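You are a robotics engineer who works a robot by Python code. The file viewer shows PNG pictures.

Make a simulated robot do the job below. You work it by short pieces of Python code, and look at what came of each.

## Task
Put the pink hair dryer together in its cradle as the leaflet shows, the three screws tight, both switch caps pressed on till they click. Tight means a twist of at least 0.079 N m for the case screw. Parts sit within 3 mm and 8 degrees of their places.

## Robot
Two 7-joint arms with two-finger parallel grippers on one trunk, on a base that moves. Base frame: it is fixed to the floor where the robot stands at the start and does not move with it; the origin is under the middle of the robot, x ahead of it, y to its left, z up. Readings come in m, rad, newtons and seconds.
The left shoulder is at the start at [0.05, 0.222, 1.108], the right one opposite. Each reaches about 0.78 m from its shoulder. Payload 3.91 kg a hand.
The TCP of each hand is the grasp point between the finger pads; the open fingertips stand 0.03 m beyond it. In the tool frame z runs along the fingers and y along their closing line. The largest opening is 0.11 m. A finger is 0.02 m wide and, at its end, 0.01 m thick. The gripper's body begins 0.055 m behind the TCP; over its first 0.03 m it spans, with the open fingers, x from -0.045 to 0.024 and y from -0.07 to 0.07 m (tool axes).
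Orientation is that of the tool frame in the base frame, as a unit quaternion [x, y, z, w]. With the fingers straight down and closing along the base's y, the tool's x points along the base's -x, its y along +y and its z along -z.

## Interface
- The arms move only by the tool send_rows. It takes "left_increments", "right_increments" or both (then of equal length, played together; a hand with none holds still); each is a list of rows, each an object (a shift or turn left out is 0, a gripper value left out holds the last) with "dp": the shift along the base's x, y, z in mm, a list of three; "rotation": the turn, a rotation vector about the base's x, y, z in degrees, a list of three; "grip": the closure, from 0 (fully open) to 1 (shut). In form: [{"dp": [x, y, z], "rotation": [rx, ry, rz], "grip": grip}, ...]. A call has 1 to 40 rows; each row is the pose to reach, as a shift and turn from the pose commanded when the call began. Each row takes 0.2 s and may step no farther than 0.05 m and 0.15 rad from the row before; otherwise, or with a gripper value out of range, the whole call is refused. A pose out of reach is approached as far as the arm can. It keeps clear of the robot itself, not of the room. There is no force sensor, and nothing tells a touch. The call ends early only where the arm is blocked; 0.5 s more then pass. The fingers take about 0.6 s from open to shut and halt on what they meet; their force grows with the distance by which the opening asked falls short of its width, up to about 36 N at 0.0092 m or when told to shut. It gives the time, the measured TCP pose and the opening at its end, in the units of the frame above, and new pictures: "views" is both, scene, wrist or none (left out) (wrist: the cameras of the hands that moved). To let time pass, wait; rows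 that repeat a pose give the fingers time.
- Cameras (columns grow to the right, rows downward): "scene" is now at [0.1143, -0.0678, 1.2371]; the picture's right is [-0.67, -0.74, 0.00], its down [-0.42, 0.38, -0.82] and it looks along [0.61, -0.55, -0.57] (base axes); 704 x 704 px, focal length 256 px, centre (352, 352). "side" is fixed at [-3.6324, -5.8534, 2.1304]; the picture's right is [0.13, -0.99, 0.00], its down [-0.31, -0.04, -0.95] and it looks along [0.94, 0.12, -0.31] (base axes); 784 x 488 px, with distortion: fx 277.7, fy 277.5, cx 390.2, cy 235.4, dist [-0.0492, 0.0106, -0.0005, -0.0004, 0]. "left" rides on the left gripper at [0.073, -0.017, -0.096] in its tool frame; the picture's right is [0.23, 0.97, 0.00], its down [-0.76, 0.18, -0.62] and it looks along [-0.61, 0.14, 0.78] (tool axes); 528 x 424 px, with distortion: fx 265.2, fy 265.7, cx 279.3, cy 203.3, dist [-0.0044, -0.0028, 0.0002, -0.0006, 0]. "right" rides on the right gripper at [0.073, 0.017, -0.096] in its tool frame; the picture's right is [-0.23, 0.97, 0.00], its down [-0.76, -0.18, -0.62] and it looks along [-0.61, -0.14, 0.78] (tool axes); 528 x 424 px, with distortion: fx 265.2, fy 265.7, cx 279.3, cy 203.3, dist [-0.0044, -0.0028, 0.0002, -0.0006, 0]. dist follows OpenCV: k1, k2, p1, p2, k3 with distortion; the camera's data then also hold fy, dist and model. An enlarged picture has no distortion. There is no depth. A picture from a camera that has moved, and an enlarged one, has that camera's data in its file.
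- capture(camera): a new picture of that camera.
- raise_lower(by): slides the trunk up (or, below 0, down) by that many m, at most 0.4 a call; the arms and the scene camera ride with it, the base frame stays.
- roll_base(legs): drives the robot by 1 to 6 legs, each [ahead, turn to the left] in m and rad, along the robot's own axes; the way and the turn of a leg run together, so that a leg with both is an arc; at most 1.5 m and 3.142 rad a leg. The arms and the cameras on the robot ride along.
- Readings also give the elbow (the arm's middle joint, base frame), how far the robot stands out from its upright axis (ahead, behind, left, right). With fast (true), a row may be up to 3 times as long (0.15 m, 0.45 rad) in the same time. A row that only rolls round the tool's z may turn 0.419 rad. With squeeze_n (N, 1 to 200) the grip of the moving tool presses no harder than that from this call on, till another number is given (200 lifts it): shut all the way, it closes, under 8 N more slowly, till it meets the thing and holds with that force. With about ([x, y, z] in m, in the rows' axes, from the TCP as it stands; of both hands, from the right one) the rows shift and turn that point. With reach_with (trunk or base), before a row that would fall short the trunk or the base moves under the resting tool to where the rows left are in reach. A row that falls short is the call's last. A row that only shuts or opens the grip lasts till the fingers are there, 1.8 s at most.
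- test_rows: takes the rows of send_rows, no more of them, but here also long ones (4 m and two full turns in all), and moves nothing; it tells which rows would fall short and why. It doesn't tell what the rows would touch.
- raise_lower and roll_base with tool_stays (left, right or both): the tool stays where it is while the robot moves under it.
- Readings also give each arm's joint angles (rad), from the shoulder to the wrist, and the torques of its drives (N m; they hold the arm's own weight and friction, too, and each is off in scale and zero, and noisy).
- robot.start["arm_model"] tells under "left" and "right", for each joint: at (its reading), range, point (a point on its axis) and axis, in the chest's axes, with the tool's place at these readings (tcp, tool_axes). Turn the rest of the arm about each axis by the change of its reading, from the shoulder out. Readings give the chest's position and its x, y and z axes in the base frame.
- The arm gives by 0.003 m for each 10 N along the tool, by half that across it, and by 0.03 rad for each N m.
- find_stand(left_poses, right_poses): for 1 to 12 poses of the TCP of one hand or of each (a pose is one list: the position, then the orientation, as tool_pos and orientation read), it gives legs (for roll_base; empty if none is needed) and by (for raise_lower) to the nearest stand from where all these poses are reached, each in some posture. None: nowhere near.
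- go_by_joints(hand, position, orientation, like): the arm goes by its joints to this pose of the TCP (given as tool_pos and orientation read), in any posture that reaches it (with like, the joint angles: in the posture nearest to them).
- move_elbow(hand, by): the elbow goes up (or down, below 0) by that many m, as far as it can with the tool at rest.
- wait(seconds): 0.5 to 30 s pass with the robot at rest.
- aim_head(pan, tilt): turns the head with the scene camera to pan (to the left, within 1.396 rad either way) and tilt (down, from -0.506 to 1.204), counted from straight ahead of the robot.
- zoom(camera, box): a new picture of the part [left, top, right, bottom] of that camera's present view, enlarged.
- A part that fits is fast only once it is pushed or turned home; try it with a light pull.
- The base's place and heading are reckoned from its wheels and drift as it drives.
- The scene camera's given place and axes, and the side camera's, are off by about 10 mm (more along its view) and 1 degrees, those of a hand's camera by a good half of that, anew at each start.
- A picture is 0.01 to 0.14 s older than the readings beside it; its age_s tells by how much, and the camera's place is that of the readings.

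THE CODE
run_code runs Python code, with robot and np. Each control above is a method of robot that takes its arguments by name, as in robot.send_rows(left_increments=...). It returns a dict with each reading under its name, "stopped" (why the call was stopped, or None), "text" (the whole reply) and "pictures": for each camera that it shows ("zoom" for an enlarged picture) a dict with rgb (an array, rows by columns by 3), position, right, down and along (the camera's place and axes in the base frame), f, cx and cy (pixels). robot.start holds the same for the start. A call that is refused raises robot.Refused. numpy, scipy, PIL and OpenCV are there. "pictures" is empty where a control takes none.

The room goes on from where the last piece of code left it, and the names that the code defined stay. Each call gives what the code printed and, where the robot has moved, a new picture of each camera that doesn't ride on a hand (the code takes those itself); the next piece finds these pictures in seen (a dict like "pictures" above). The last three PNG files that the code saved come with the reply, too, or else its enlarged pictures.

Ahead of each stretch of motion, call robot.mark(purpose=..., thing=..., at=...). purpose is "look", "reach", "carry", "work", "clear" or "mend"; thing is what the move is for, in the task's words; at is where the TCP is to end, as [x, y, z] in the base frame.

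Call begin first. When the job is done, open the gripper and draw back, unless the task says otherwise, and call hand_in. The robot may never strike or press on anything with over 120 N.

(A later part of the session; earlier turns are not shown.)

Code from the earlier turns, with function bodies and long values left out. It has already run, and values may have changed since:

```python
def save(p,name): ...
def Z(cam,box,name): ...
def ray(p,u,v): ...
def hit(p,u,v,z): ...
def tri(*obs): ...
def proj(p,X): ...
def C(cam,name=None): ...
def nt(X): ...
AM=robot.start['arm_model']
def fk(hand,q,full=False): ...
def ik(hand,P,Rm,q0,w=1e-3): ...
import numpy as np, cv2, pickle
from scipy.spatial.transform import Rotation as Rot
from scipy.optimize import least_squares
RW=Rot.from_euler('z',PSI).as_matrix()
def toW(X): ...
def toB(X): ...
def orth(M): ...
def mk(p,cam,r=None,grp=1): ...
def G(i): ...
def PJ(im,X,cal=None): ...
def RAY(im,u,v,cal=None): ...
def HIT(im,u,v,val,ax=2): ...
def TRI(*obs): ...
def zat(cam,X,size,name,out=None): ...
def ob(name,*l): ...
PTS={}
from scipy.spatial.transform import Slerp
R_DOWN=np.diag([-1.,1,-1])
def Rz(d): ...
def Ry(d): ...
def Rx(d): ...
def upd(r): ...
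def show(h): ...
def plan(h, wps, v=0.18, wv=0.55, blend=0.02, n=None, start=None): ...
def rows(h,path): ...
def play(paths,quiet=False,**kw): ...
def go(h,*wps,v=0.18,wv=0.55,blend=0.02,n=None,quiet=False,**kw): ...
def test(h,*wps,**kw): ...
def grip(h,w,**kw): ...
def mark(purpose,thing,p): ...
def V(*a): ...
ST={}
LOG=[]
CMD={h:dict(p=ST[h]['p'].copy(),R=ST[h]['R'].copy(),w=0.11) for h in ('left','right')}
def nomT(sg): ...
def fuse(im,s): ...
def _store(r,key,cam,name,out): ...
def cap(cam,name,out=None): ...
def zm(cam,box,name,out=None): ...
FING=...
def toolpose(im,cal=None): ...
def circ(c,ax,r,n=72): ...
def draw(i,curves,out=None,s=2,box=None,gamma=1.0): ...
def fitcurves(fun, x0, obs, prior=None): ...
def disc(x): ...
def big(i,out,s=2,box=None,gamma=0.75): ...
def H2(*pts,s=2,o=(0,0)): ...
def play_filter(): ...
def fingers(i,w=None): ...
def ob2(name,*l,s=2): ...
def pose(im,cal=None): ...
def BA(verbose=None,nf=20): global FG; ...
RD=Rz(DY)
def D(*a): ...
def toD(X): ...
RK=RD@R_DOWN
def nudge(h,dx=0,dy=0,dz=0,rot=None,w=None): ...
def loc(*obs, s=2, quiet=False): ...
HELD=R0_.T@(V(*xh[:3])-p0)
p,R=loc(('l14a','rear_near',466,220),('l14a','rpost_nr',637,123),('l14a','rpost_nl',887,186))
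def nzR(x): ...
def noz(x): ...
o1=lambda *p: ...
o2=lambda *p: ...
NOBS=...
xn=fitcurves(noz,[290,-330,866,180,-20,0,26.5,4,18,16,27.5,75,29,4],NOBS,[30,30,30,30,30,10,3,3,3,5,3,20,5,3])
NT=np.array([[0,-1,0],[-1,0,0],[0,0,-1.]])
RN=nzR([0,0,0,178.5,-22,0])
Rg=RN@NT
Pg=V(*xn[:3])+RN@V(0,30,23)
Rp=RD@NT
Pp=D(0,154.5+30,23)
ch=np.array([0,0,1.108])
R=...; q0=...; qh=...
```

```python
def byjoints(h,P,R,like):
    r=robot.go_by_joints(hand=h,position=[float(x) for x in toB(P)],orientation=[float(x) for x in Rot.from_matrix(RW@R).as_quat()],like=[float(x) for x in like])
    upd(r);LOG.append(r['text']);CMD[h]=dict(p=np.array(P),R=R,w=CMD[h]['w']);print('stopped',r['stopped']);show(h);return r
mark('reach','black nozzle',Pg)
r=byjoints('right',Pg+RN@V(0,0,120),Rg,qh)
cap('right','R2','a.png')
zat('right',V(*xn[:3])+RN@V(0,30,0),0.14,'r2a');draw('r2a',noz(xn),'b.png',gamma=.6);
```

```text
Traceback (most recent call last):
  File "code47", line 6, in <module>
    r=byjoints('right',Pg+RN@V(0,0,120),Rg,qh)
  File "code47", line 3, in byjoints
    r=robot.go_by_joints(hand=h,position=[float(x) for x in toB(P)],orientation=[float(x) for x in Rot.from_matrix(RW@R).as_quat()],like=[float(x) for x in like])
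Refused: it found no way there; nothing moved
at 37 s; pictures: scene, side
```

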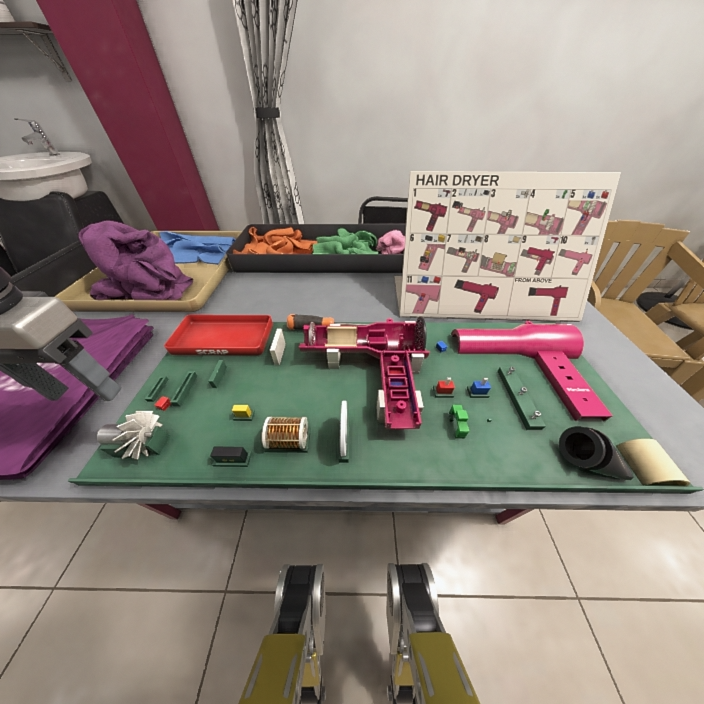

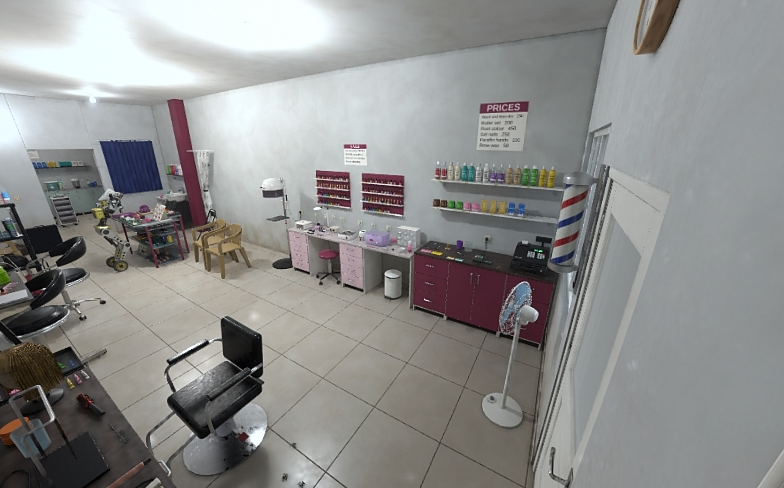

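```python
qc=ST['right']['q'].copy()
def dev(qa,qb):
    P=np.array([fk('right',qa+(qb-qa)*t)[0] for t in np.linspace(0,1,30)]);a,b=P[0],P[-1];d=(b-a)/np.linalg.norm(b-a)
    e=(P-a)-np.outer((P-a)@d,d); return np.linalg.norm(e,axis=1).max().round(3),(min(a[2],b[2])-P[:,2].min()).round(3),(P[:,0].max()).round(2)
Ph=Pg+RN@V(0,0,120)
q=qh.copy()
for q3 in np.arange(-1.6,1.3,0.3):
    rg=np.array(AM['right']['range'])
    def f(x):
        p,R=fk('right',x); return np.r_[p-(Ph-ch),0.2*Rot.from_matrix(R@Rg.T).as_rotvec(),0.1*(x[2]-q3)]
    s=least_squares(f,np.clip(q,rg[:,0]+.02,rg[:,1]-.02),bounds=(rg[:,0]+.01,rg[:,1]-.01));q=s.x
    print(q.round(2),np.linalg.norm(s.fun).round(4),fk('right',q,True)[2][3].round(2),dev(qc,q))
r=test('right',(Ph,Rg,0.08))
r=test('right',(Ph,Rg,0.08),(Pg,Rg),(Pg+V(0,0,100),Rg),(V(400,-100,1000),Rz(-180)@R_DOWN),(Pp+V(0,0,70),Rp),(Pp,Rp))
```

```text
[ 1.84  1.79 -1.6   2.08 -1.14  1.67 -1.19] 0.0 [ 0.01 -0.52 -0.01] (np.float64(0.326), np.float64(0.0), np.float64(0.31))
[ 1.48  1.8  -1.3   2.08 -1.1   1.6  -1.23] 0.0 [ 0.   -0.52  0.01] (np.float64(0.319), np.float64(0.0), np.float64(0.32))
[ 1.11  1.84 -1.    2.08 -1.04  1.5  -1.28] 0.0 [-0.   -0.51  0.04] (np.float64(0.309), np.float64(0.0), np.float64(0.32))
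[ 0.66  1.98 -0.7   2.08 -0.91  1.34 -1.39] 0.0 [-0.   -0.5   0.09] (np.float64(0.3), np.float64(0.0), np.float64(0.32))
[ 0.23  2.23 -0.52  2.06 -0.64  1.13 -1.62] 0.0144 [ 0.03 -0.46  0.17] (np.float64(0.299), np.float64(0.0), np.float64(0.33))
[ 0.23  2.07 -0.37  2.01 -0.79  1.29 -1.44] 0.0376 [ 0.04 -0.49  0.14] (np.float64(0.284), np.float64(0.0), np.float64(0.33))
[ 0.04  1.26  0.4   2.   -1.3   2.   -1.03] 0.0341 [ 0.07 -0.51 -0.08] (np.float64(0.203), np.float64(0.0), np.float64(0.32))
[-0.13  1.21  0.6   2.05 -1.31  2.   -1.05] 0.0154 [ 0.05 -0.5  -0.1 ] (np.float64(0.188), np.float64(0.0), np.float64(0.3))
[-0.36  1.23  0.8   2.08 -1.28  1.94 -1.09] 0.0 [ 0.03 -0.51 -0.09] (np.float64(0.174), np.float64(0.0), np.float64(0.29))
[-0.76  1.32  1.1   2.08 -1.21  1.79 -1.14] 0.0 [ 0.02 -0.51 -0.05] (np.float64(0.153), np.float64(0.0), np.float64(0.29))
every row is in reach
right hand would fall short: row 18, 19, 20, 21, 22, 23, 24, 25, 26, 27, 28, 29, 30, 31, 32, 33, 34, 35, 36, 37, 38, 39, 40 (row 18: joint 2, 7 at its end (1 is at the shoulder); short by 0.03 m and 0.175 rad; another posture of the arm reaches the last pose; with reach_with the robot looks for a place from which the rows are in reach)
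at 37 s; pictures: scene, side
```

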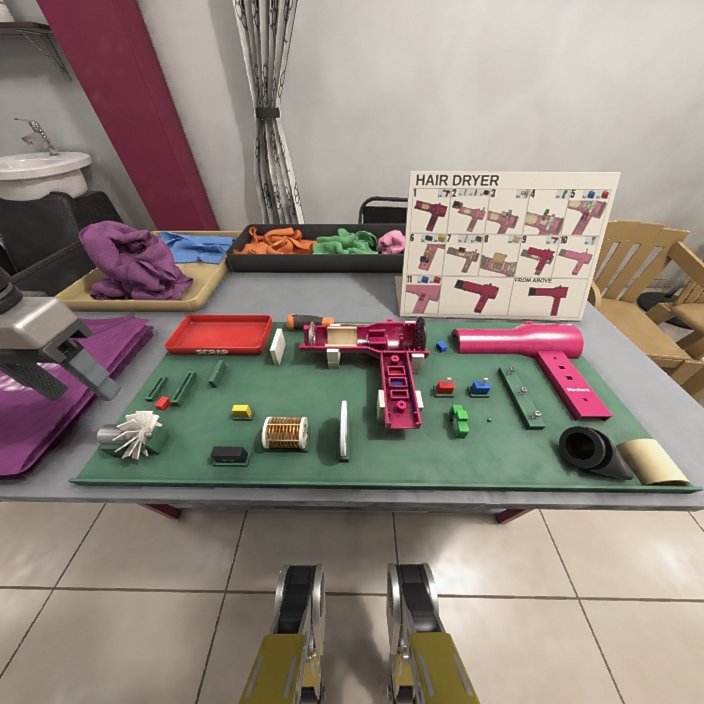

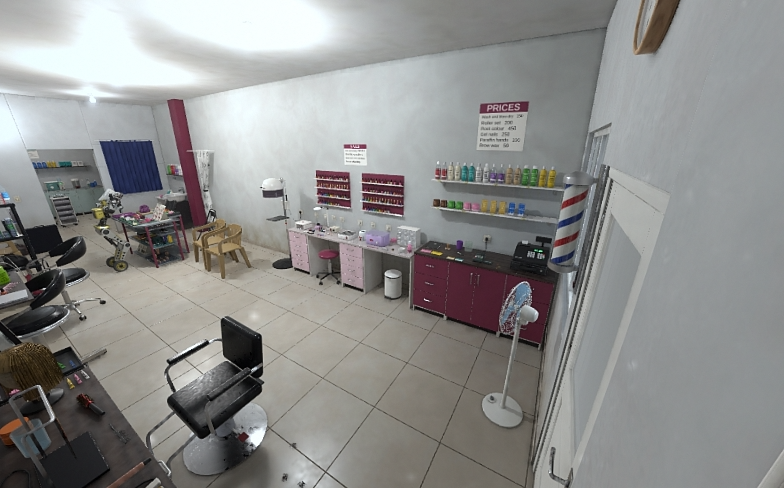

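```python
Rs0=ST['right']['R'];Ps0=ST['right']['p']
sl=Slerp([0,1],Rot.from_matrix([Rs0,Rg]))
best=[]
for Pm in (V(230,-400,1100),V(280,-380,1080),V(300,-350,1060),V(200,-420,1100)):
  for t in (0.5,0.8):
    Rm=sl(t).as_matrix();q=np.array([2.5,0.6,-0.3,2.0,-0.2,1.3,-0.2])
    for q3 in (0,-0.3,-0.6,-0.9):
        def f(x):
            p,R=fk('right',x); return np.r_[p-(Pm-ch),0.2*Rot.from_matrix(R@Rm.T).as_rotvec(),0.1*(x[2]-q3)]
        s=least_squares(f,np.clip(q,rg[:,0]+.02,rg[:,1]-.02),bounds=(rg[:,0]+.01,rg[:,1]-.01));q=s.x
        if np.linalg.norm(s.fun)<1e-4: best.append((max(dev(qc,q)[0],dev(q,qh)[0]),Pm,t,q.copy(),dev(qc,q),dev(q,qh),fk('right',q,True)[2][3].round(2)))
best.sort(key=lambda b:b[0])
for b in best[:8]: print(b[1],b[2],b[3].round(2),np.array(b[4]),np.array(b[5]),b[6])
```

```text
[ 0.28 -0.38  1.08] 0.5 [ 0.49  1.7  -0.    2.   -1.02  1.93 -1.81] [0.211 0.    0.28 ] [0.014 0.    0.28 ] [ 0.05 -0.52  0.04]
[ 0.3  -0.35  1.06] 0.8 [ 0.35  1.76 -0.    2.02 -0.94  1.7  -1.36] [0.224 0.    0.3  ] [0.019 0.    0.3  ] [ 0.05 -0.51  0.06]
[ 0.28 -0.38  1.08] 0.8 [ 0.72  1.78 -0.3   1.97 -0.92  1.81 -1.43] [0.236 0.    0.29 ] [0.014 0.    0.28 ] [ 0.03 -0.51  0.06]
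[ 0.3  -0.35  1.06] 0.5 [ 0.19  2.05  0.    2.04 -0.85  1.53 -1.95] [0.237 0.    0.31 ] [0.04 0.   0.3 ] [ 0.04 -0.49  0.14]
[ 0.23 -0.4   1.1 ] 0.8 [ 1.1   1.91 -0.6   2.01 -0.85  1.91 -1.49] [0.24 0.   0.25] [0.01 0.   0.28] [-0.02 -0.51  0.05]
[ 0.28 -0.38  1.08] 0.8 [ 1.12  1.66 -0.6   1.97 -0.98  1.92 -1.35] [0.251 0.    0.29 ] [0.007 0.    0.28 ] [ 0.04 -0.52  0.02]
[ 0.28 -0.38  1.08] 0.5 [ 0.26  2.41 -0.3   2.   -0.59  1.39 -2.32] [0.262 0.    0.3  ] [0.066 0.001 0.28 ] [ 0.01 -0.42  0.22]
[ 0.28 -0.38  1.08] 0.8 [ 1.44  1.63 -0.9   1.97 -1.    1.95 -1.32] [0.268 0.    0.29 ] [0.005 0.    0.28 ] [ 0.05 -0.52  0.01]
at 37 s; pictures: none, as the robot has not moved
```

```python
def track(q,P,R,n=20):
    p0,R0=fk('right',q);s=Slerp([0,1],Rot.from_matrix([R0,R]))
    for t in np.linspace(0,1,n)[1:]: q,e=ik('right',p0+(P-ch-p0)*t,s(t).as_matrix(),q)
    return q,e
best=[]
for Pm in (V(200,-420,1110),V(280,-380,1080),V(330,-340,1060)):
  for t in (0.3,0.7):
    Rm=sl(t).as_matrix();q,e=track(qc,Pm,Rm)
    for q3 in np.arange(q[2],-1.7,-0.1):
        qq=q.copy()
        def f(x):
            p,R=fk('right',x); return np.r_[p-(Pm-ch),0.2*Rot.from_matrix(R@Rm.T).as_rotvec(),0.1*(x[2]-q3),1e-4*(x-qq)]
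        s=least_squares(f,np.clip(q,rg[:,0]+.02,rg[:,1]-.02),bounds=(rg[:,0]+.01,rg[:,1]-.01));q=s.x
        if np.linalg.norm(s.fun[:7])<1e-4: best.append((max(dev(qc,q)[0],dev(q,qh)[0]),Pm,t,q.copy(),dev(qc,q),dev(q,qh),fk('right',q,True)[2][3].round(2)))
best.sort(key=lambda b:b[0])
for b in best[:10]: print(b[1],b[2],b[3].round(2),np.array(b[4]),np.array(b[5]),b[6])
```

```text
[ 0.2  -0.42  1.11] 0.7 [ 1.96 -0.09  1.18  2.    0.84  1.97  2.16] [0.015 0.    0.2  ] [0.256 0.    0.3  ] [ 0.32 -0.21  0.12]
[ 0.28 -0.38  1.08] 0.3 [ 1.77 -0.38  1.18  2.04  1.08  1.98  1.82] [0.038 0.    0.28 ] [0.258 0.    0.3  ] [ 0.33 -0.13  0.06]
[ 0.2  -0.42  1.11] 0.3 [ 1.88 -0.16  1.08  2.08  0.91  1.92  1.5 ] [0.017 0.    0.2  ] [0.263 0.    0.3  ] [ 0.33 -0.19  0.1 ]
[ 0.28 -0.38  1.08] 0.7 [ 1.93 -0.31  1.36  1.98  1.02  1.98  2.49] [0.035 0.    0.28 ] [0.271 0.    0.3  ] [ 0.32 -0.15  0.1 ]
[ 0.2  -0.42  1.11] 0.3 [ 1.99 -0.21  1.18  2.08  0.86  1.82  1.59] [0.017 0.    0.2  ] [0.273 0.    0.3  ] [ 0.32 -0.18  0.13]
at 37 s; pictures: none, as the robot has not moved
```

```python
def path_info(qs):
    for qa,qb in zip(qs[:-1],qs[1:]):
        print('dev',np.array(dev(qa,qb)))
        for t in np.linspace(0,1,5):
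            p,R,pts=fk('right',qa+(qb-qa)*t,True);print('  tcp',(p+ch).round(2),'z',R[:,2].round(2),'elbow',(pts[3]+ch).round(2),'wrist',(pts[5]+ch).round(2))
qm=(qc+qh)/2
a,b=fk('right',qc)[0],fk('right',qh)[0]
def cost(x):
    P=np.array([fk('right',qa+(qb-qa)*t)[0] for qa,qb in ((qc,x),(x,qh)) for t in np.linspace(0,1,6)[1:]])
    d=(b-a)/np.linalg.norm(b-a);e=(P-a)-np.outer(np.clip((P-a)@d,0,np.linalg.norm(b-a)),d)
    return np.r_[e.ravel(),0.12*(x-qm)]
s=least_squares(cost,qm,bounds=(rg[:,0]+.15,rg[:,1]-.15));qm2=s.x;print(qm.round(2),qm2.round(2))
path_info([qc,qm2,qh])
```

```text
[ 2.22  0.9  -0.33  1.97 -0.3   1.68 -0.13] [-0.32  1.16  0.33  1.49 -0.2   1.86 -0.13]
dev [0.144 0.    0.3  ]
  tcp [ 0.06 -0.48  1.2 ] z [ 0. -0. -1.] elbow [ 0.22 -0.24  1.35] wrist [ 0.06 -0.48  1.39]
  tcp [ 0.04 -0.47  1.23] z [-0.73  0.26 -0.64] elbow [ 0.32 -0.32  1.18] wrist [ 0.18 -0.51  1.35]
  tcp [ 0.12 -0.43  1.28] z [-0.83  0.56  0.07] elbow [ 0.27 -0.4   1.01] wrist [ 0.28 -0.54  1.26]
  tcp [ 0.26 -0.4   1.2 ] z [-0.39  0.83  0.41] elbow [ 0.14 -0.46  0.94] wrist [ 0.33 -0.56  1.13]
  tcp [ 0.29 -0.39  1.01] z [-0.08  0.98  0.19] elbow [ 0.03 -0.5   0.99] wrist [ 0.31 -0.57  0.97]
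dev [0.071 0.    0.31 ]
  tcp [ 0.29 -0.39  1.01] z [-0.08  0.98  0.19] elbow [ 0.03 -0.5   0.99] wrist [ 0.31 -0.57  0.97]
  tcp [ 0.31 -0.32  1.02] z [-0.33  0.92 -0.21] elbow [ 0.09 -0.51  1.04] wrist [ 0.38 -0.5   1.06]
  tcp [ 0.31 -0.32  1.02] z [-0.32  0.73 -0.61] elbow [ 0.09 -0.52  1.09] wrist [ 0.37 -0.46  1.14]
  tcp [ 0.29 -0.36  1.02] z [-0.17  0.51 -0.84] elbow [ 0.05 -0.52  1.12] wrist [ 0.33 -0.46  1.18]
  tcp [ 0.28 -0.39  1.  ] z [ 0.01  0.37 -0.93] elbow [ 0.01 -0.52  1.09] wrist [ 0.28 -0.46  1.17]
at 37 s; pictures: none, as the robot has not moved
```

```python
def cost(x):
    F=[fk('right',qa+(qb-qa)*t) for qa,qb in ((qc,x),(x,qh)) for t in np.linspace(0,1,6)[1:]]
    P=np.array([f[0] for f in F]);Zs=np.array([f[1][:,2] for f in F])
    d=(b-a)/np.linalg.norm(b-a);e=(P-a)-np.outer(np.clip((P-a)@d,0,np.linalg.norm(b-a)),d)
    return np.r_[e.ravel(),0.2*(Zs-[0,0,-1]).ravel(),0.02*(x-qm)]
for x0 in (qm,np.array([.7,.7,0,1.9,0,1.85,-.1])):
    s=least_squares(cost,x0,bounds=(rg[:,0]+.1,rg[:,1]-.1));qm3=s.x;print(qm3.round(2),s.cost)
    path_info([qc,qm3,qh])
```

```text
[ 1.6  -0.3   1.41  2.41  1.55  1.91 -0.1 ] 0.09872660606959174
dev [0.053 0.    0.25 ]
  tcp [ 0.06 -0.48  1.2 ] z [ 0. -0. -1.] elbow [ 0.22 -0.24  1.35] wrist [ 0.06 -0.48  1.39]
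  tcp [ 0.14 -0.46  1.16] z [ 0.09  0.01 -1.  ] elbow [ 0.27 -0.22  1.31] wrist [ 0.13 -0.47  1.34]
  tcp [ 0.21 -0.44  1.1 ] z [ 0.15  0.06 -0.99] elbow [ 0.31 -0.2   1.25] wrist [ 0.18 -0.45  1.28]
  tcp [ 0.24 -0.41  1.03] z [ 0.2   0.11 -0.97] elbow [ 0.33 -0.18  1.19] wrist [ 0.2  -0.43  1.22]
  tcp [ 0.25 -0.38  0.97] z [ 0.23  0.15 -0.96] elbow [ 0.34 -0.15  1.12] wrist [ 0.21 -0.41  1.15]
dev [0.362 0.    0.29 ]
  tcp [ 0.25 -0.38  0.97] z [ 0.23  0.15 -0.96] elbow [ 0.34 -0.15  1.12] wrist [ 0.21 -0.41  1.15]
  tcp [ 0.07 -0.42  1.13] z [-0.18 -0.15 -0.97] elbow [ 0.33 -0.3   1.16] wrist [ 0.11 -0.39  1.31]
  tcp [ 0.03 -0.25  1.22] z [-0.48  0.19 -0.86] elbow [ 0.26 -0.42  1.17] wrist [ 0.12 -0.29  1.38]
  tcp [ 0.21 -0.21  1.19] z [-0.17  0.53 -0.83] elbow [ 0.15 -0.5   1.15] wrist [ 0.24 -0.31  1.34]
  tcp [ 0.28 -0.39  1.  ] z [ 0.01  0.37 -0.93] elbow [ 0.01 -0.52  1.09] wrist [ 0.28 -0.46  1.17]
[ 1.6  -0.3   1.41  2.41  1.55  1.91 -0.1 ] 0.0987266060704573
dev [0.053 0.    0.25 ]
  tcp [ 0.06 -0.48  1.2 ] z [ 0. -0. -1.] elbow [ 0.22 -0.24  1.35] wrist [ 0.06 -0.48  1.39]
  tcp [ 0.14 -0.46  1.16] z [ 0.09  0.01 -1.  ] elbow [ 0.27 -0.22  1.31] wrist [ 0.13 -0.47  1.34]
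  tcp [ 0.21 -0.44  1.1 ] z [ 0.15  0.06 -0.99] elbow [ 0.31 -0.2   1.25] wrist [ 0.18 -0.45  1.28]
  tcp [ 0.24 -0.41  1.03] z [ 0.2   0.11 -0.97] elbow [ 0.33 -0.18  1.19] wrist [ 0.2  -0.43  1.22]
  tcp [ 0.25 -0.38  0.97] z [ 0.23  0.15 -0.96] elbow [ 0.34 -0.15  1.12] wrist [ 0.21 -0.41  1.15]
dev [0.362 0.    0.29 ]
  tcp [ 0.25 -0.38  0.97] z [ 0.23  0.15 -0.96] elbow [ 0.34 -0.15  1.12] wrist [ 0.21 -0.41  1.15]
  tcp [ 0.07 -0.42  1.13] z [-0.18 -0.15 -0.97] elbow [ 0.33 -0.3   1.16] wrist [ 0.11 -0.39  1.31]
  tcp [ 0.03 -0.25  1.22] z [-0.48  0.19 -0.86] elbow [ 0.26 -0.42  1.17] wrist [ 0.12 -0.29  1.38]
  tcp [ 0.21 -0.21  1.19] z [-0.17  0.53 -0.83] elbow [ 0.15 -0.5   1.15] wrist [ 0.24 -0.31  1.34]
  tcp [ 0.28 -0.39  1.  ] z [ 0.01  0.37 -0.93] elbow [ 0.01 -0.52  1.09] wrist [ 0.28 -0.46  1.17]
at 37 s; pictures: none, as the robot has not moved
```

```python
def ev(x):
    F=[fk('right',qa+(qb-qa)*t,True) for qa,qb in ((qc,x),(x,qh)) for t in np.linspace(0,1,7)]
    P=np.array([f[0] for f in F]);Zs=np.array([f[1][:,2] for f in F]);El=np.array([f[2][3] for f in F]);Wr=np.array([f[2][5] for f in F])
    dv=[]
    for Q in (P[:7],P[7:]):
        L=np.linalg.norm(Q[-1]-Q[0])+1e-9;d=(Q[-1]-Q[0])/L;dv.append(np.linalg.norm((Q-Q[0])-np.outer(np.clip((Q-Q[0])@d,0,L),d),axis=1).max())
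    length=np.linalg.norm(np.diff(P,axis=0),axis=1).sum();tilt=np.arccos(-Zs[:,2]).max()
    pen=50*max(0,max(dv)-.16)+50*max(0,-0.13-P[:,2].min())+50*max(0,P[:,1].max()+.33)+50*max(0,-.17-min(El[:,2].min(),Wr[:,2].min()))+50*max(0,P[:,0].max()-.45)
    return length+0.4*tilt+0.05*(np.abs(x-qc).max()+np.abs(x-qh).max())+pen,dv,length,tilt
from scipy.optimize import minimize
out=[]
for x0 in (np.array([.7,.7,0,1.7,0,1.9,-.1]),np.array([1.2,1.2,0,1.5,-.5,1.9,-.5]),np.array([.3,1.2,.3,1.9,-1,1.9,-1.]),np.array([1.5,.5,0,1.2,0,1.9,0.])):
    s=minimize(lambda x:ev(np.clip(x,rg[:,0]+.08,rg[:,1]-.08))[0],x0,method='Nelder-Mead',options=dict(maxfev=450));x=np.clip(s.x,rg[:,0]+.08,rg[:,1]-.08);out.append((s.fun,x));print(x.round(2),ev(x))
qm3=min(out,key=lambda o:o[0])[1];path_info([qc,qm3,qh])
```

```text
[ 0.66  1.67 -0.    1.72 -0.    1.93 -0.11] (np.float64(1.3980114956066236), [np.float64(0.134254075596931), np.float64(0.018358659513457973)], np.float64(0.7127839712793159), np.float64(1.27637478411644))
[ 0.87  1.66 -0.    1.68 -0.16  1.93 -0.72] (np.float64(1.3895676703891087), [np.float64(0.14492434018801958), np.float64(0.025096487827862394)], np.float64(0.7420610886849449), np.float64(1.2064481924179424))
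[ 0.18  1.55  0.34  1.77 -0.34  1.93 -1.39] (np.float64(1.4141619696176817), [np.float64(0.1297275626834432), np.float64(0.014719308693475448)], np.float64(0.6468619935239742), np.float64(1.3788126275096098))
[ 0.93  1.67 -0.    1.72 -0.    1.93 -0.  ] (np.float64(1.3841591181087702), [np.float64(0.13677467509521252), np.float64(0.03408371716055698)], np.float64(0.7440955207645995), np.float64(1.1870665992613123))
dev [0.138 0.008 0.17 ]
  tcp [ 0.06 -0.48  1.2 ] z [ 0. -0. -1.] elbow [ 0.22 -0.24  1.35] wrist [ 0.06 -0.48  1.39]
  tcp [-0.02 -0.45  1.2 ] z [-0.4   0.32 -0.86] elbow [ 0.27 -0.36  1.26] wrist [ 0.05 -0.51  1.37]
  tcp [-0.03 -0.39  1.27] z [-0.53  0.63 -0.57] elbow [ 0.24 -0.45  1.15] wrist [ 0.07 -0.51  1.38]
  tcp [ 0.06 -0.34  1.32] z [-0.39  0.84 -0.38] elbow [ 0.14 -0.51  1.11] wrist [ 0.13 -0.5   1.39]
  tcp [ 0.17 -0.33  1.29] z [-0.22  0.87 -0.44] elbow [ 0.04 -0.52  1.14] wrist [ 0.21 -0.5   1.37]
dev [0.035 0.    0.28 ]
  tcp [ 0.17 -0.33  1.29] z [-0.22  0.87 -0.44] elbow [ 0.04 -0.52  1.14] wrist [ 0.21 -0.5   1.37]
  tcp [ 0.22 -0.33  1.22] z [-0.08  0.81 -0.58] elbow [ 0.03 -0.52  1.14] wrist [ 0.24 -0.49  1.33]
  tcp [ 0.26 -0.35  1.15] z [ 0.    0.69 -0.72] elbow [ 0.02 -0.52  1.13] wrist [ 0.26 -0.48  1.28]
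  tcp [ 0.28 -0.37  1.07] z [ 0.03  0.54 -0.84] elbow [ 0.01 -0.52  1.11] wrist [ 0.27 -0.47  1.23]
  tcp [ 0.28 -0.39  1.  ] z [ 0.01  0.37 -0.93] elbow [ 0.01 -0.52  1.09] wrist [ 0.28 -0.46  1.17]
at 37 s; pictures: none, as the robot has not moved
```

```python
pm,Rm=fk('right',qm3)
mark('reach','black nozzle',Pg)
r=byjoints('right',pm+ch,Rm,qm3)
r=byjoints('right',Ph,Rg,qh)
cap('right','R2','a.png')
zat('right',V(*xn[:3])+RN@V(0,30,0),0.14,'r2a');draw('r2a',noz(xn),'b.png',gamma=.6);
```

```text
Traceback (most recent call last):
  File "code54", line 4, in <module>
    r=byjoints('right',pm+ch,Rm,qm3)
  File "code47", line 3, in byjoints
    r=robot.go_by_joints(hand=h,position=[float(x) for x in toB(P)],orientation=[float(x) for x in Rot.from_matrix(RW@R).as_quat()],like=[float(x) for x in like])
Refused: it found no way there; nothing moved
at 37 s; pictures: scene, side
```

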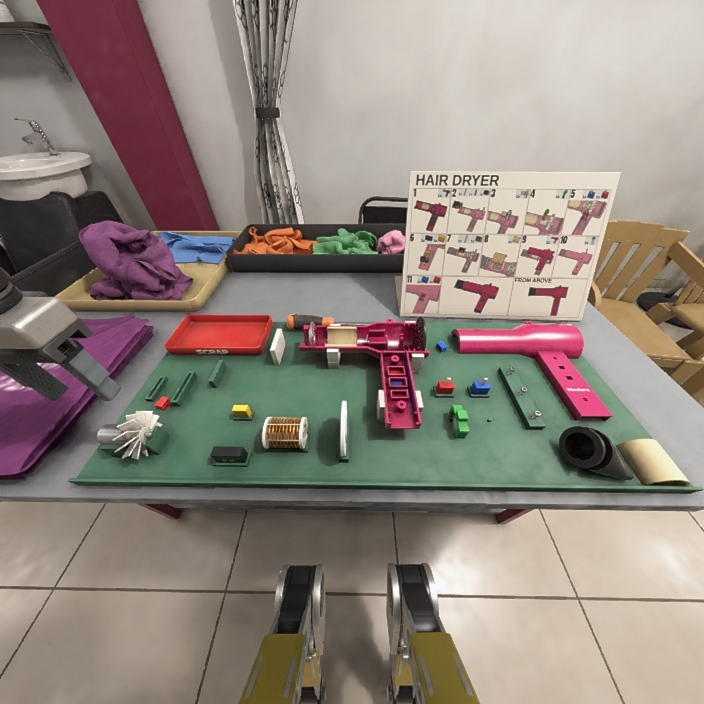

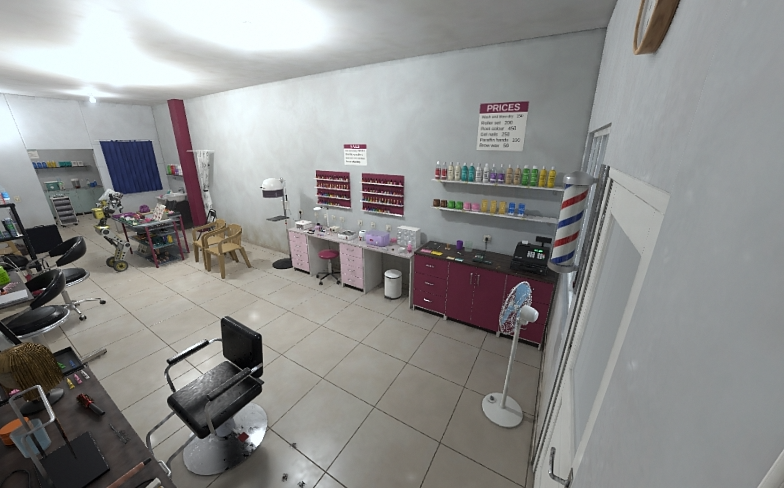

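```python
def fkv(hand,Q):
    m=AM[hand];n=len(Q);R=np.tile(np.eye(3),(n,1,1));p=np.zeros((n,3));pts=[]
    for i in range(7):
        a=np.array(m['axis'][i]);a=a/np.linalg.norm(a);c=np.array(m['point'][i]);pts.append(R@c+p)
        Ri=Rot.from_rotvec(np.outer(Q[:,i]-m['at'][i],a)).as_matrix();p=p+np.einsum('nij,nj->ni',R,c-Ri@c);R=R@Ri
    return R@np.array(m['tcp'])+p,R@orth(np.array(m['tool_axes']).T),pts
def ev(x,dmin=0.3):
    t=np.linspace(0,1,9)[:,None];P,R,pts=fkv('right',np.r_[qc+(x-qc)*t,x+(qh-x)*t]);dv=[]
    for Q in (P[:9],P[9:]):
        L=np.linalg.norm(Q[-1]-Q[0])+1e-9;d=(Q[-1]-Q[0])/L;dv.append(np.linalg.norm((Q-Q[0])-np.outer(np.clip((Q-Q[0])@d,0,L),d),axis=1).max())
    length=np.linalg.norm(np.diff(P,axis=0),axis=1).sum();tilt=np.arccos(-R[:,2,2]).max()
    ds=np.linalg.norm(P-[.05,-.222,0],axis=1).min();dh=np.linalg.norm(P-[.05,-.05,.15],axis=1).min()
    pen=50*(max(0,max(dv)-.15)+max(0,-0.13-P[:,2].min())+max(0,.26-ds)+max(0,.42-dh)+max(0,-.12-min(pts[3][:,2].min(),pts[5][:,2].min()))+max(0,P[:,0].max()-.5)+max(0,-.68-P[:,1].min()))
    return length+0.4*tilt+0.05*(np.abs(x-qc).max()+np.abs(x-qh).max())+pen,dv,length,tilt
lo=rg[:,0]+.1;hi=rg[:,1]-.1;hi[5]=1.75
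from scipy.optimize import differential_evolution
s=differential_evolution(lambda x:ev(x)[0],list(zip(lo,hi)),seed=1,maxiter=60,popsize=12,tol=1e-3,polish=False);qm4=s.x;print(qm4.round(2),ev(qm4));path_info([qc,qm4,qh])
```

```text
[-0.33  1.44  0.74  1.37 -0.23  1.75 -0.19] (np.float64(1.7045903374161337), [np.float64(0.10695595605818915), np.float64(0.05377515415027272)], np.float64(0.6675727786840607), np.float64(1.9396941381303119))
dev [0.111 0.    0.34 ]
  tcp [ 0.06 -0.48  1.2 ] z [ 0. -0. -1.] elbow [ 0.22 -0.24  1.35] wrist [ 0.06 -0.48  1.39]
  tcp [ 0.03 -0.49  1.21] z [-0.73  0.33 -0.6 ] elbow [ 0.31 -0.34  1.18] wrist [ 0.17 -0.55  1.32]
  tcp [ 0.07 -0.47  1.28] z [-0.73  0.67  0.13] elbow [ 0.24 -0.43  1.02] wrist [ 0.21 -0.6   1.25]
  tcp [ 0.2  -0.45  1.29] z [-0.17  0.92  0.36] elbow [ 0.11 -0.49  0.99] wrist [ 0.24 -0.62  1.22]
  tcp [ 0.34 -0.43  1.16] z [ 0.15  0.99 -0.08] elbow [ 0.06 -0.52  1.08] wrist [ 0.31 -0.62  1.18]
dev [0.054 0.    0.34 ]
  tcp [ 0.34 -0.43  1.16] z [ 0.15  0.99 -0.08] elbow [ 0.06 -0.52  1.08] wrist [ 0.31 -0.62  1.18]
  tcp [ 0.34 -0.38  1.13] z [ 0.01  0.91 -0.42] elbow [ 0.07 -0.52  1.1 ] wrist [ 0.34 -0.55  1.21]
  tcp [ 0.33 -0.37  1.09] z [-0.02  0.71 -0.7 ] elbow [ 0.06 -0.52  1.12] wrist [ 0.33 -0.5   1.22]
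  tcp [ 0.3  -0.38  1.04] z [-0.01  0.51 -0.86] elbow [ 0.03 -0.52  1.12] wrist [ 0.3  -0.48  1.21]
  tcp [ 0.28 -0.39  1.  ] z [ 0.01  0.37 -0.93] elbow [ 0.01 -0.52  1.09] wrist [ 0.28 -0.46  1.17]
at 37 s; pictures: none, as the robot has not moved
```

```python
pm,Rm=fk('right',qm4)
try:
    r=byjoints('right',pm+ch,Rm,qm4)
except robot.Refused as e: print('refused',e)
```

```text
stopped None
right t 41.6 p [ 336.2 -432.7 1161.4] err [ 1.2 -0.   0.3] rerr [0.11 0.13 0.1 ] w 110.3 q [ 0.42  1.82 -0.49  1.36  0.15  1.74 -0.58] chest [   0.2    1.3 1108.8]
at 42 s; pictures: scene, side
```

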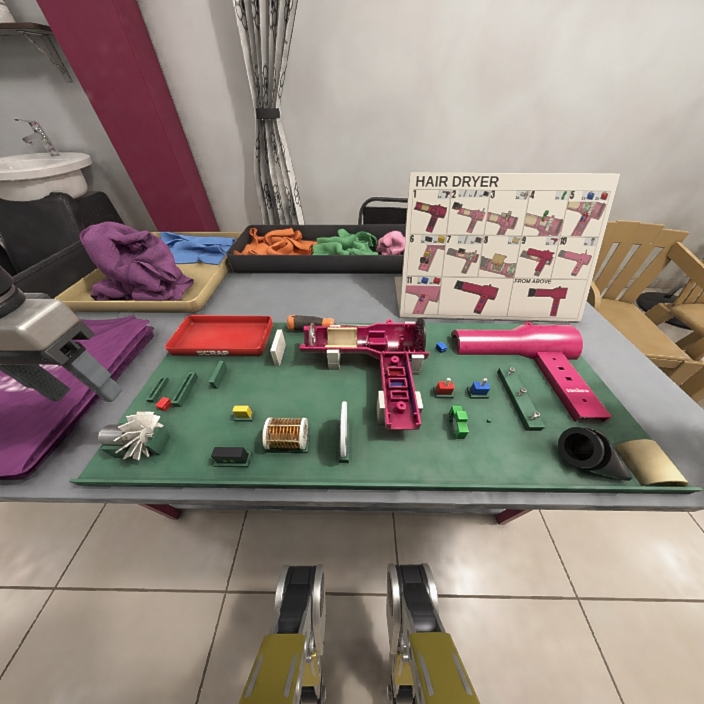

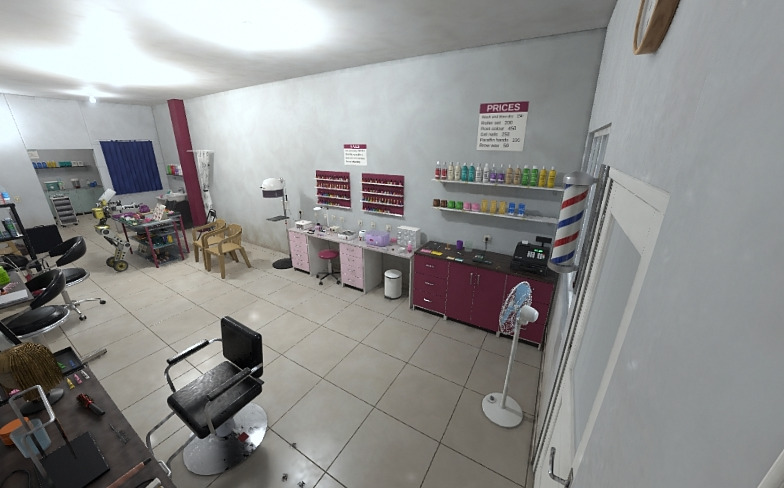

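```python
cap('right','R1b','c.png')
try:
    r=byjoints('right',Ph,Rg,qh)
    cap('right','R2','a.png')
    zat('right',V(*xn[:3])+RN@V(0,30,0),0.14,'r2a');draw('r2a',noz(xn),'b.png',gamma=.6);
except robot.Refused as e: print('refused',e)
```

```text
stopped None
right t 44.8 p [ 282.2 -385.2  985.9] err [ 0.7 -1.  -1. ] rerr [-0.19  0.16  0.11] w 110.3 q [ 1.78  1.79 -1.55  2.07 -1.13  1.67 -1.2 ] chest [  -0.3   -0.1 1106.7]
at 45 s; pictures: scene, side, c.png, a.png, b.png
```

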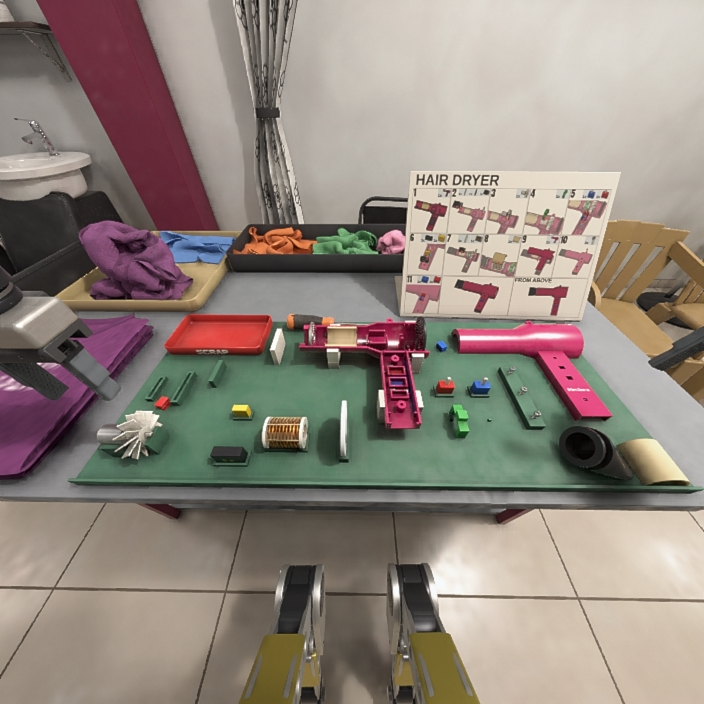

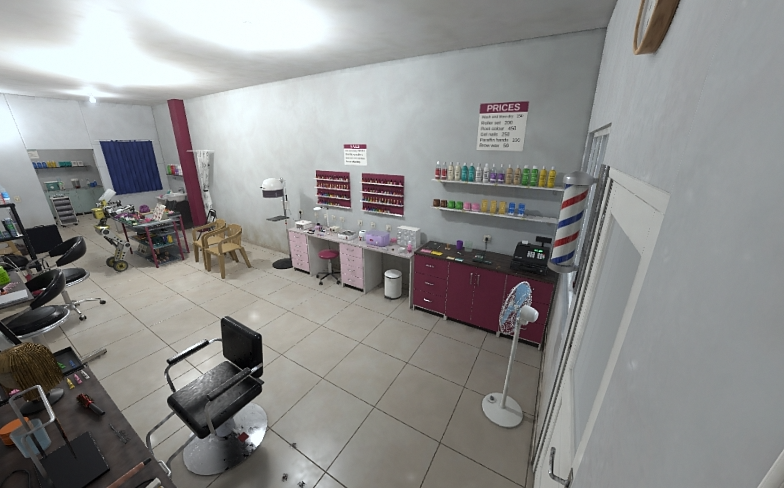

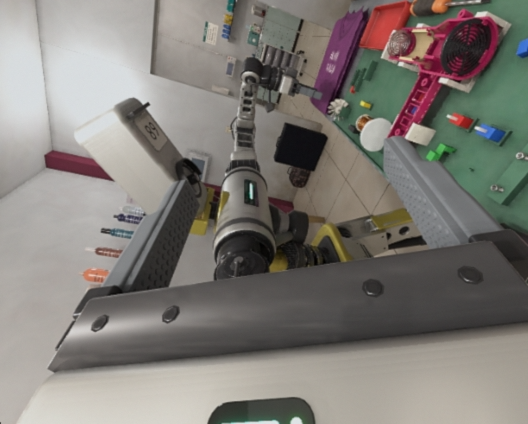

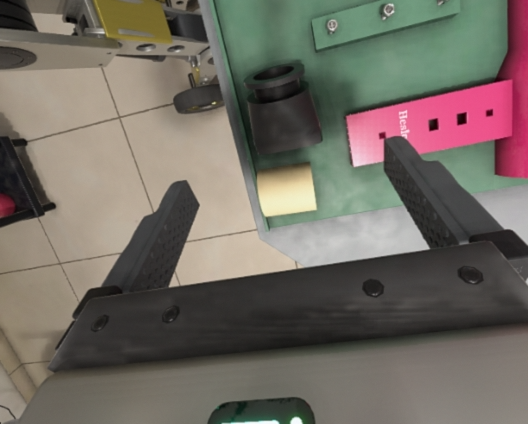

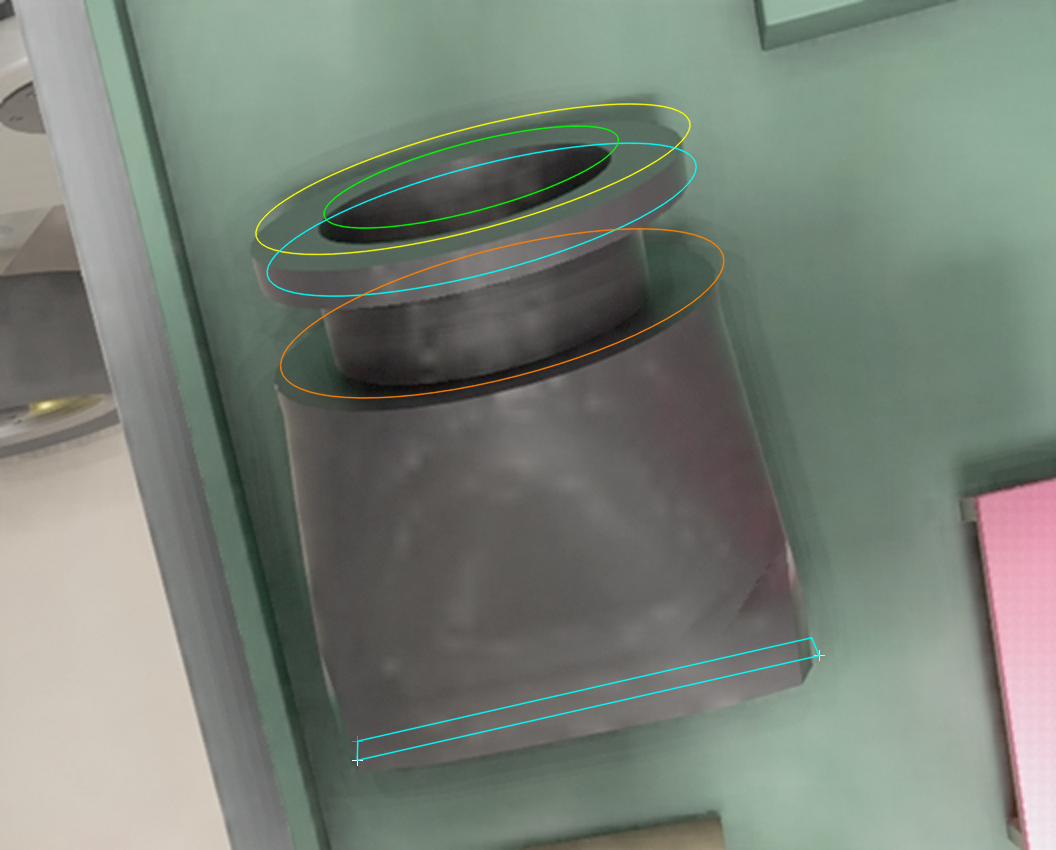

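```python
zm('right',[300,0,480,145],'r2b');big('r2b','a.png')
zm('right',[335,55,528,210],'r2c');big('r2c','b.png')
zm('right',[140,140,330,292],'r2d');big('r2d','c.png')
```

```text
at 45 s; pictures: a.png, b.png, c.png
```

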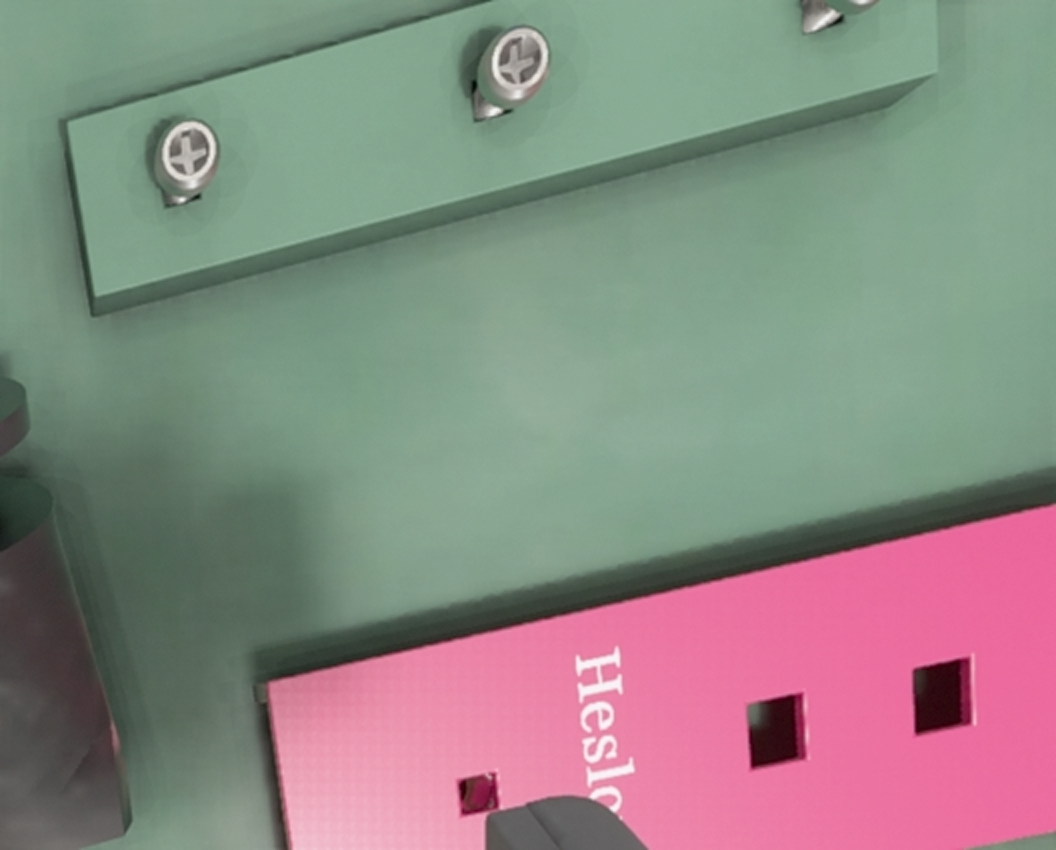

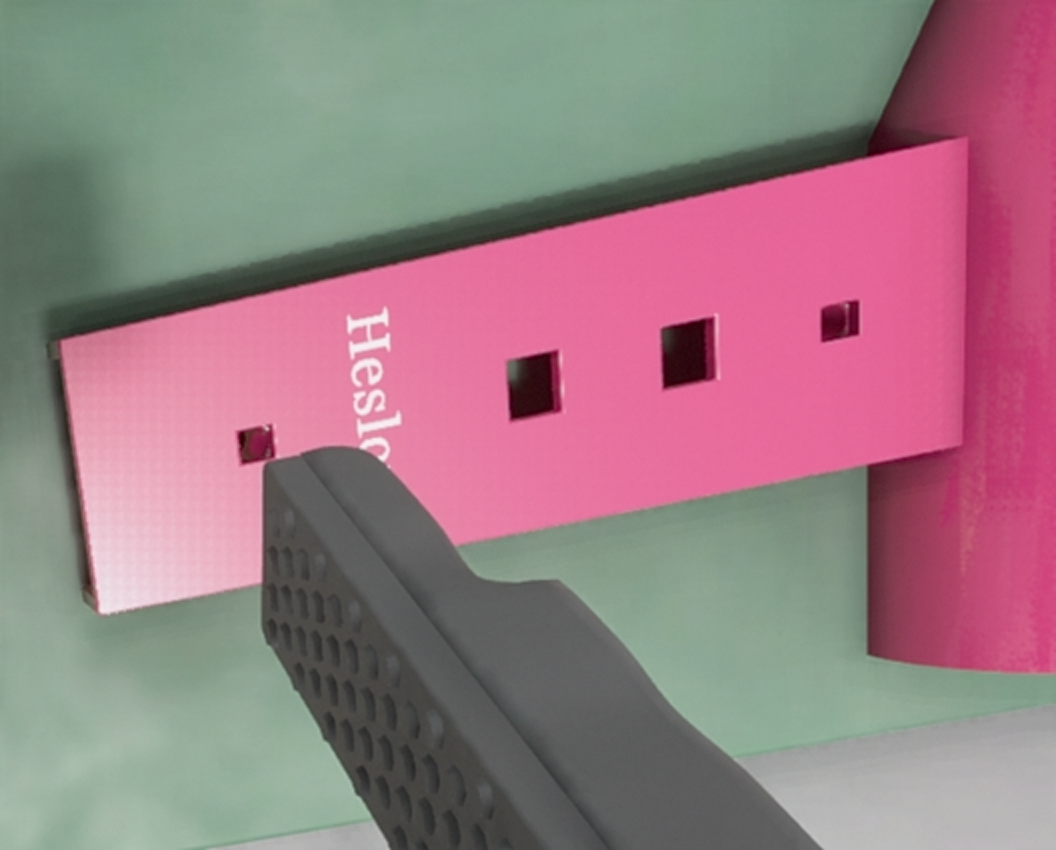

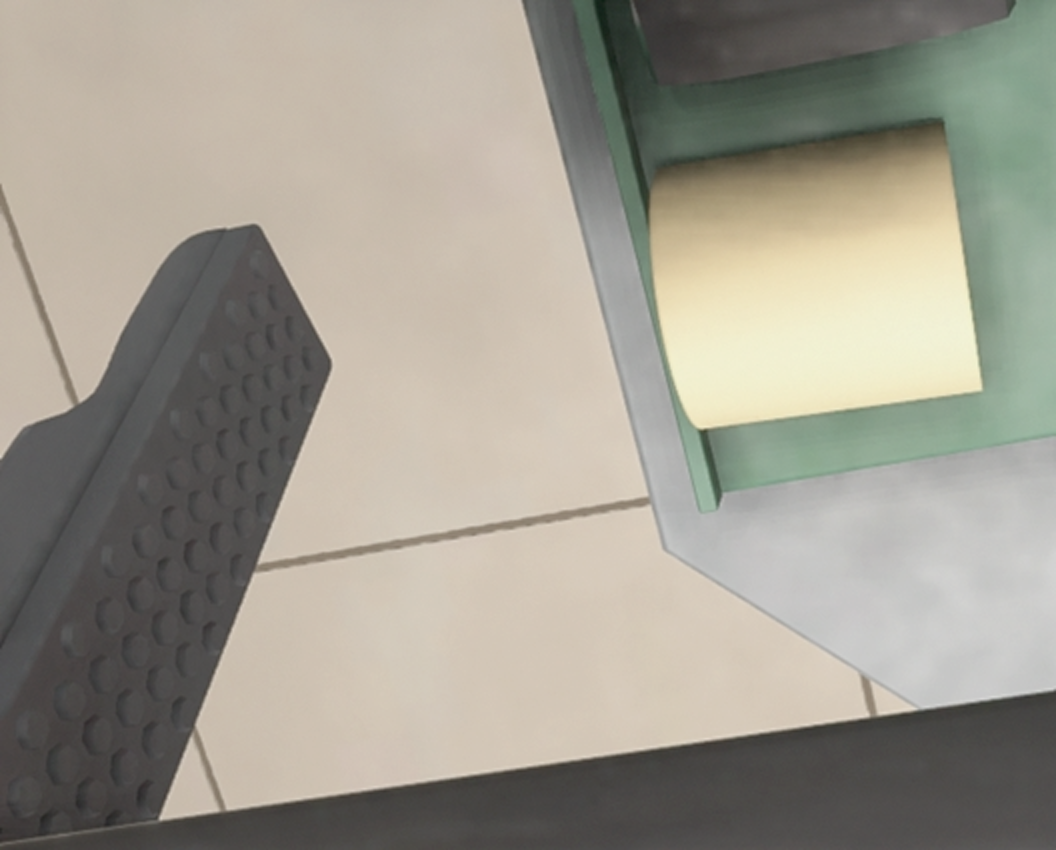

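```python
ob2('scr3',('r2b',188,152));ob2('scr2',('r2b',518,61))
ob2('uh4',('r2b',478,793),('r2c',256,443));ob2('uh3',('r2b',778,731),('r2c',536,385));ob2('uh2',('r2b',944,695),('r2c',690,351));ob2('uh1',('r2c',841,320))
ob2('uhe_l',('r2c',61,340),('r2b',267,682));ob('uhe_l',('b7',495,629),('b6',165,254),('r1b',219,71),('r1a',346,315))
ob2('uhe_r',('r2c',101,614));ob('uhe_r',('b7',661,630),('b6',305,256),('r1b',108,87),('r1a',225,334))
ob2('sh_nl',('r2b',66,120));ob('sh_nl',('b5',614,610),('b7',219,685),('l1f',131,41))
ob2('sh_nr',('r2b',91,297));ob('sh_nr',('b7',301,685),('l1f',58,26))
ob2('lipR_in',('r2d',718,510),('r1a',118,272));ob2('lipR_out',('r2d',699,513),('r1a',115,257))
fp=lambda i,sx,sy,u,v:(i,sx,sy,*H2((u,v))[0])
FING['right']=[fp('r2c',1,1,265,463),fp('r2c',-1,1,263,640),fp('r2d',1,-1,258,225),fp('r2d',-1,-1,331,364)]
BA(['scr','uh','lipR','sh_'])
NOBS2=NOBS[:4]+[NOBS[9]]+[('r2a',0,H2((255,255),(300,270),(480,240),(640,175),(684,143),(640,122))),('r2a',1,H2((268,298),(350,308),(520,272),(685,195))),('r2a',2,H2((319,230),(370,243),(500,220),(612,160),(570,144),(440,167))),('r2a',3,H2((275,385),(350,409),(520,388),(680,320),(718,275))),
 ('r2a',4,H2((357,770))),('r2a',6,H2((803,685))),('n1',4,o1((1003,733))),('n1',5,o1((970,763)))]
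xn=fitcurves(noz,xn,NOBS2,[30,30,30,30,30,10,3,3,3,5,3,20,5,3]);print(xn)
draw('r2a',noz(xn),'b.png',gamma=.6);draw('n1',noz(xn),'c.png',s=2,box=[60,100,620,520],gamma=0.55);
```

```text
scene [0.17 0.03 0.55] [-4.6  7.5 10.4] sd [0.1  0.1  0.07] [0.9 1.  1.1]
left [-0.28 -0.21  0.5 ] [-1.1  0.2  6.1] sd [0.13 0.1  0.07] [0.3 0.5 1. ]
right [ 0.31 -0.15  0.11] [-2.3 -2.8 -8. ] sd [0.1  0.09 0.09] [0.5 0.7 1.1]
fg [ 9.5654  0.9348 30.1117] rms 0.64 {'left_5': [0.08, 0.02, -0.05, -0.1, 0.8, -0.1], 'left_11': [-0.01, -0.01, -0.05, 0.2, -0.0, -0.3], 'right_18': [0.04, -0.02, -0.05, 0.0, 0.2, 0.2]}
scr1 [ 428.3 -279.8  856.9] [0.6 0.5 1.3] {}
scr2 [ 383.5 -279.3  856.3] [0.5 0.4 1.2] {}
scr3 [ 338.3 -278.2  856.6] [0.5 0.4 1.2] {'zr1': 2.1}
uh1 [ 459.8 -377.9  848.6] [0.8 0.5 1.4] {}
uh2 [ 436.7 -377.4  848.8] [0.7 0.5 1.3] {}
uh3 [ 412.8 -376.9  848.6] [0.6 0.5 1.3] {}
uh4 [ 367.6 -375.7  848.8] [0.6 0.4 1.3] {}
uhe_l [ 338.2 -351.2  848.4] [0.5 0.4 1.2] {}
uhe_r [ 337.4 -399.   847.8] [0.6 0.5 1.3] {}
sh_nl [ 323.4 -266.1  844.2] [0.5 0.4 1.2] {'l1f': 3.3}
sh_nr [ 323.1 -289.8  844. ] [0.5 0.5 1.3] {}
lipR_in [ 237.9 -451.   839.1] [0.6 0.6 1.4] {}
lipR_out [ 234.2 -450.9  839.6] [0.6 0.5 1.4] {}
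res [ 0.7  1.3 -1.3 -1.9  1.3 -0.3  0.3 -0.1 -0.5  1.8 -1.4  0.6  0.4 -0.5 -0.4  1.2  1.1 -2.1  0.2 -0.6 -3.6 -0.1  0.5  0.9  0.2 -1.1  0.2  0.4 -1.2 -0.6 -1.5
  0.8 -1.1 -3.5  0.7  0.8 -0.2  0.3 -1.4  0.6 -1.   0.2  1.1  0.6  0.2 -0.5 -0.5 -0.6  1.  -0.   1.6 -0.1  2.5  0.1 -1.   0.2  4.3 -0.8 -5.3 -0.   0.  -0.
 -0.   0.   0.1  0.  -0.1  0.  -0.   0.   0.1 -0.2 -0.4]
sd [0.06 0.07 0.11 0.14 0.25 0.5  0.07 0.16 0.1  0.18 0.11 0.34 0.19 0.15]
[ 283.1393 -302.5322  865.0861  177.5483  -21.5999   -1.5119   26.3944    4.3098   17.9247   15.261    27.931    70.7522   32.0344    1.797 ]
at 45 s; pictures: b.png, c.png
```

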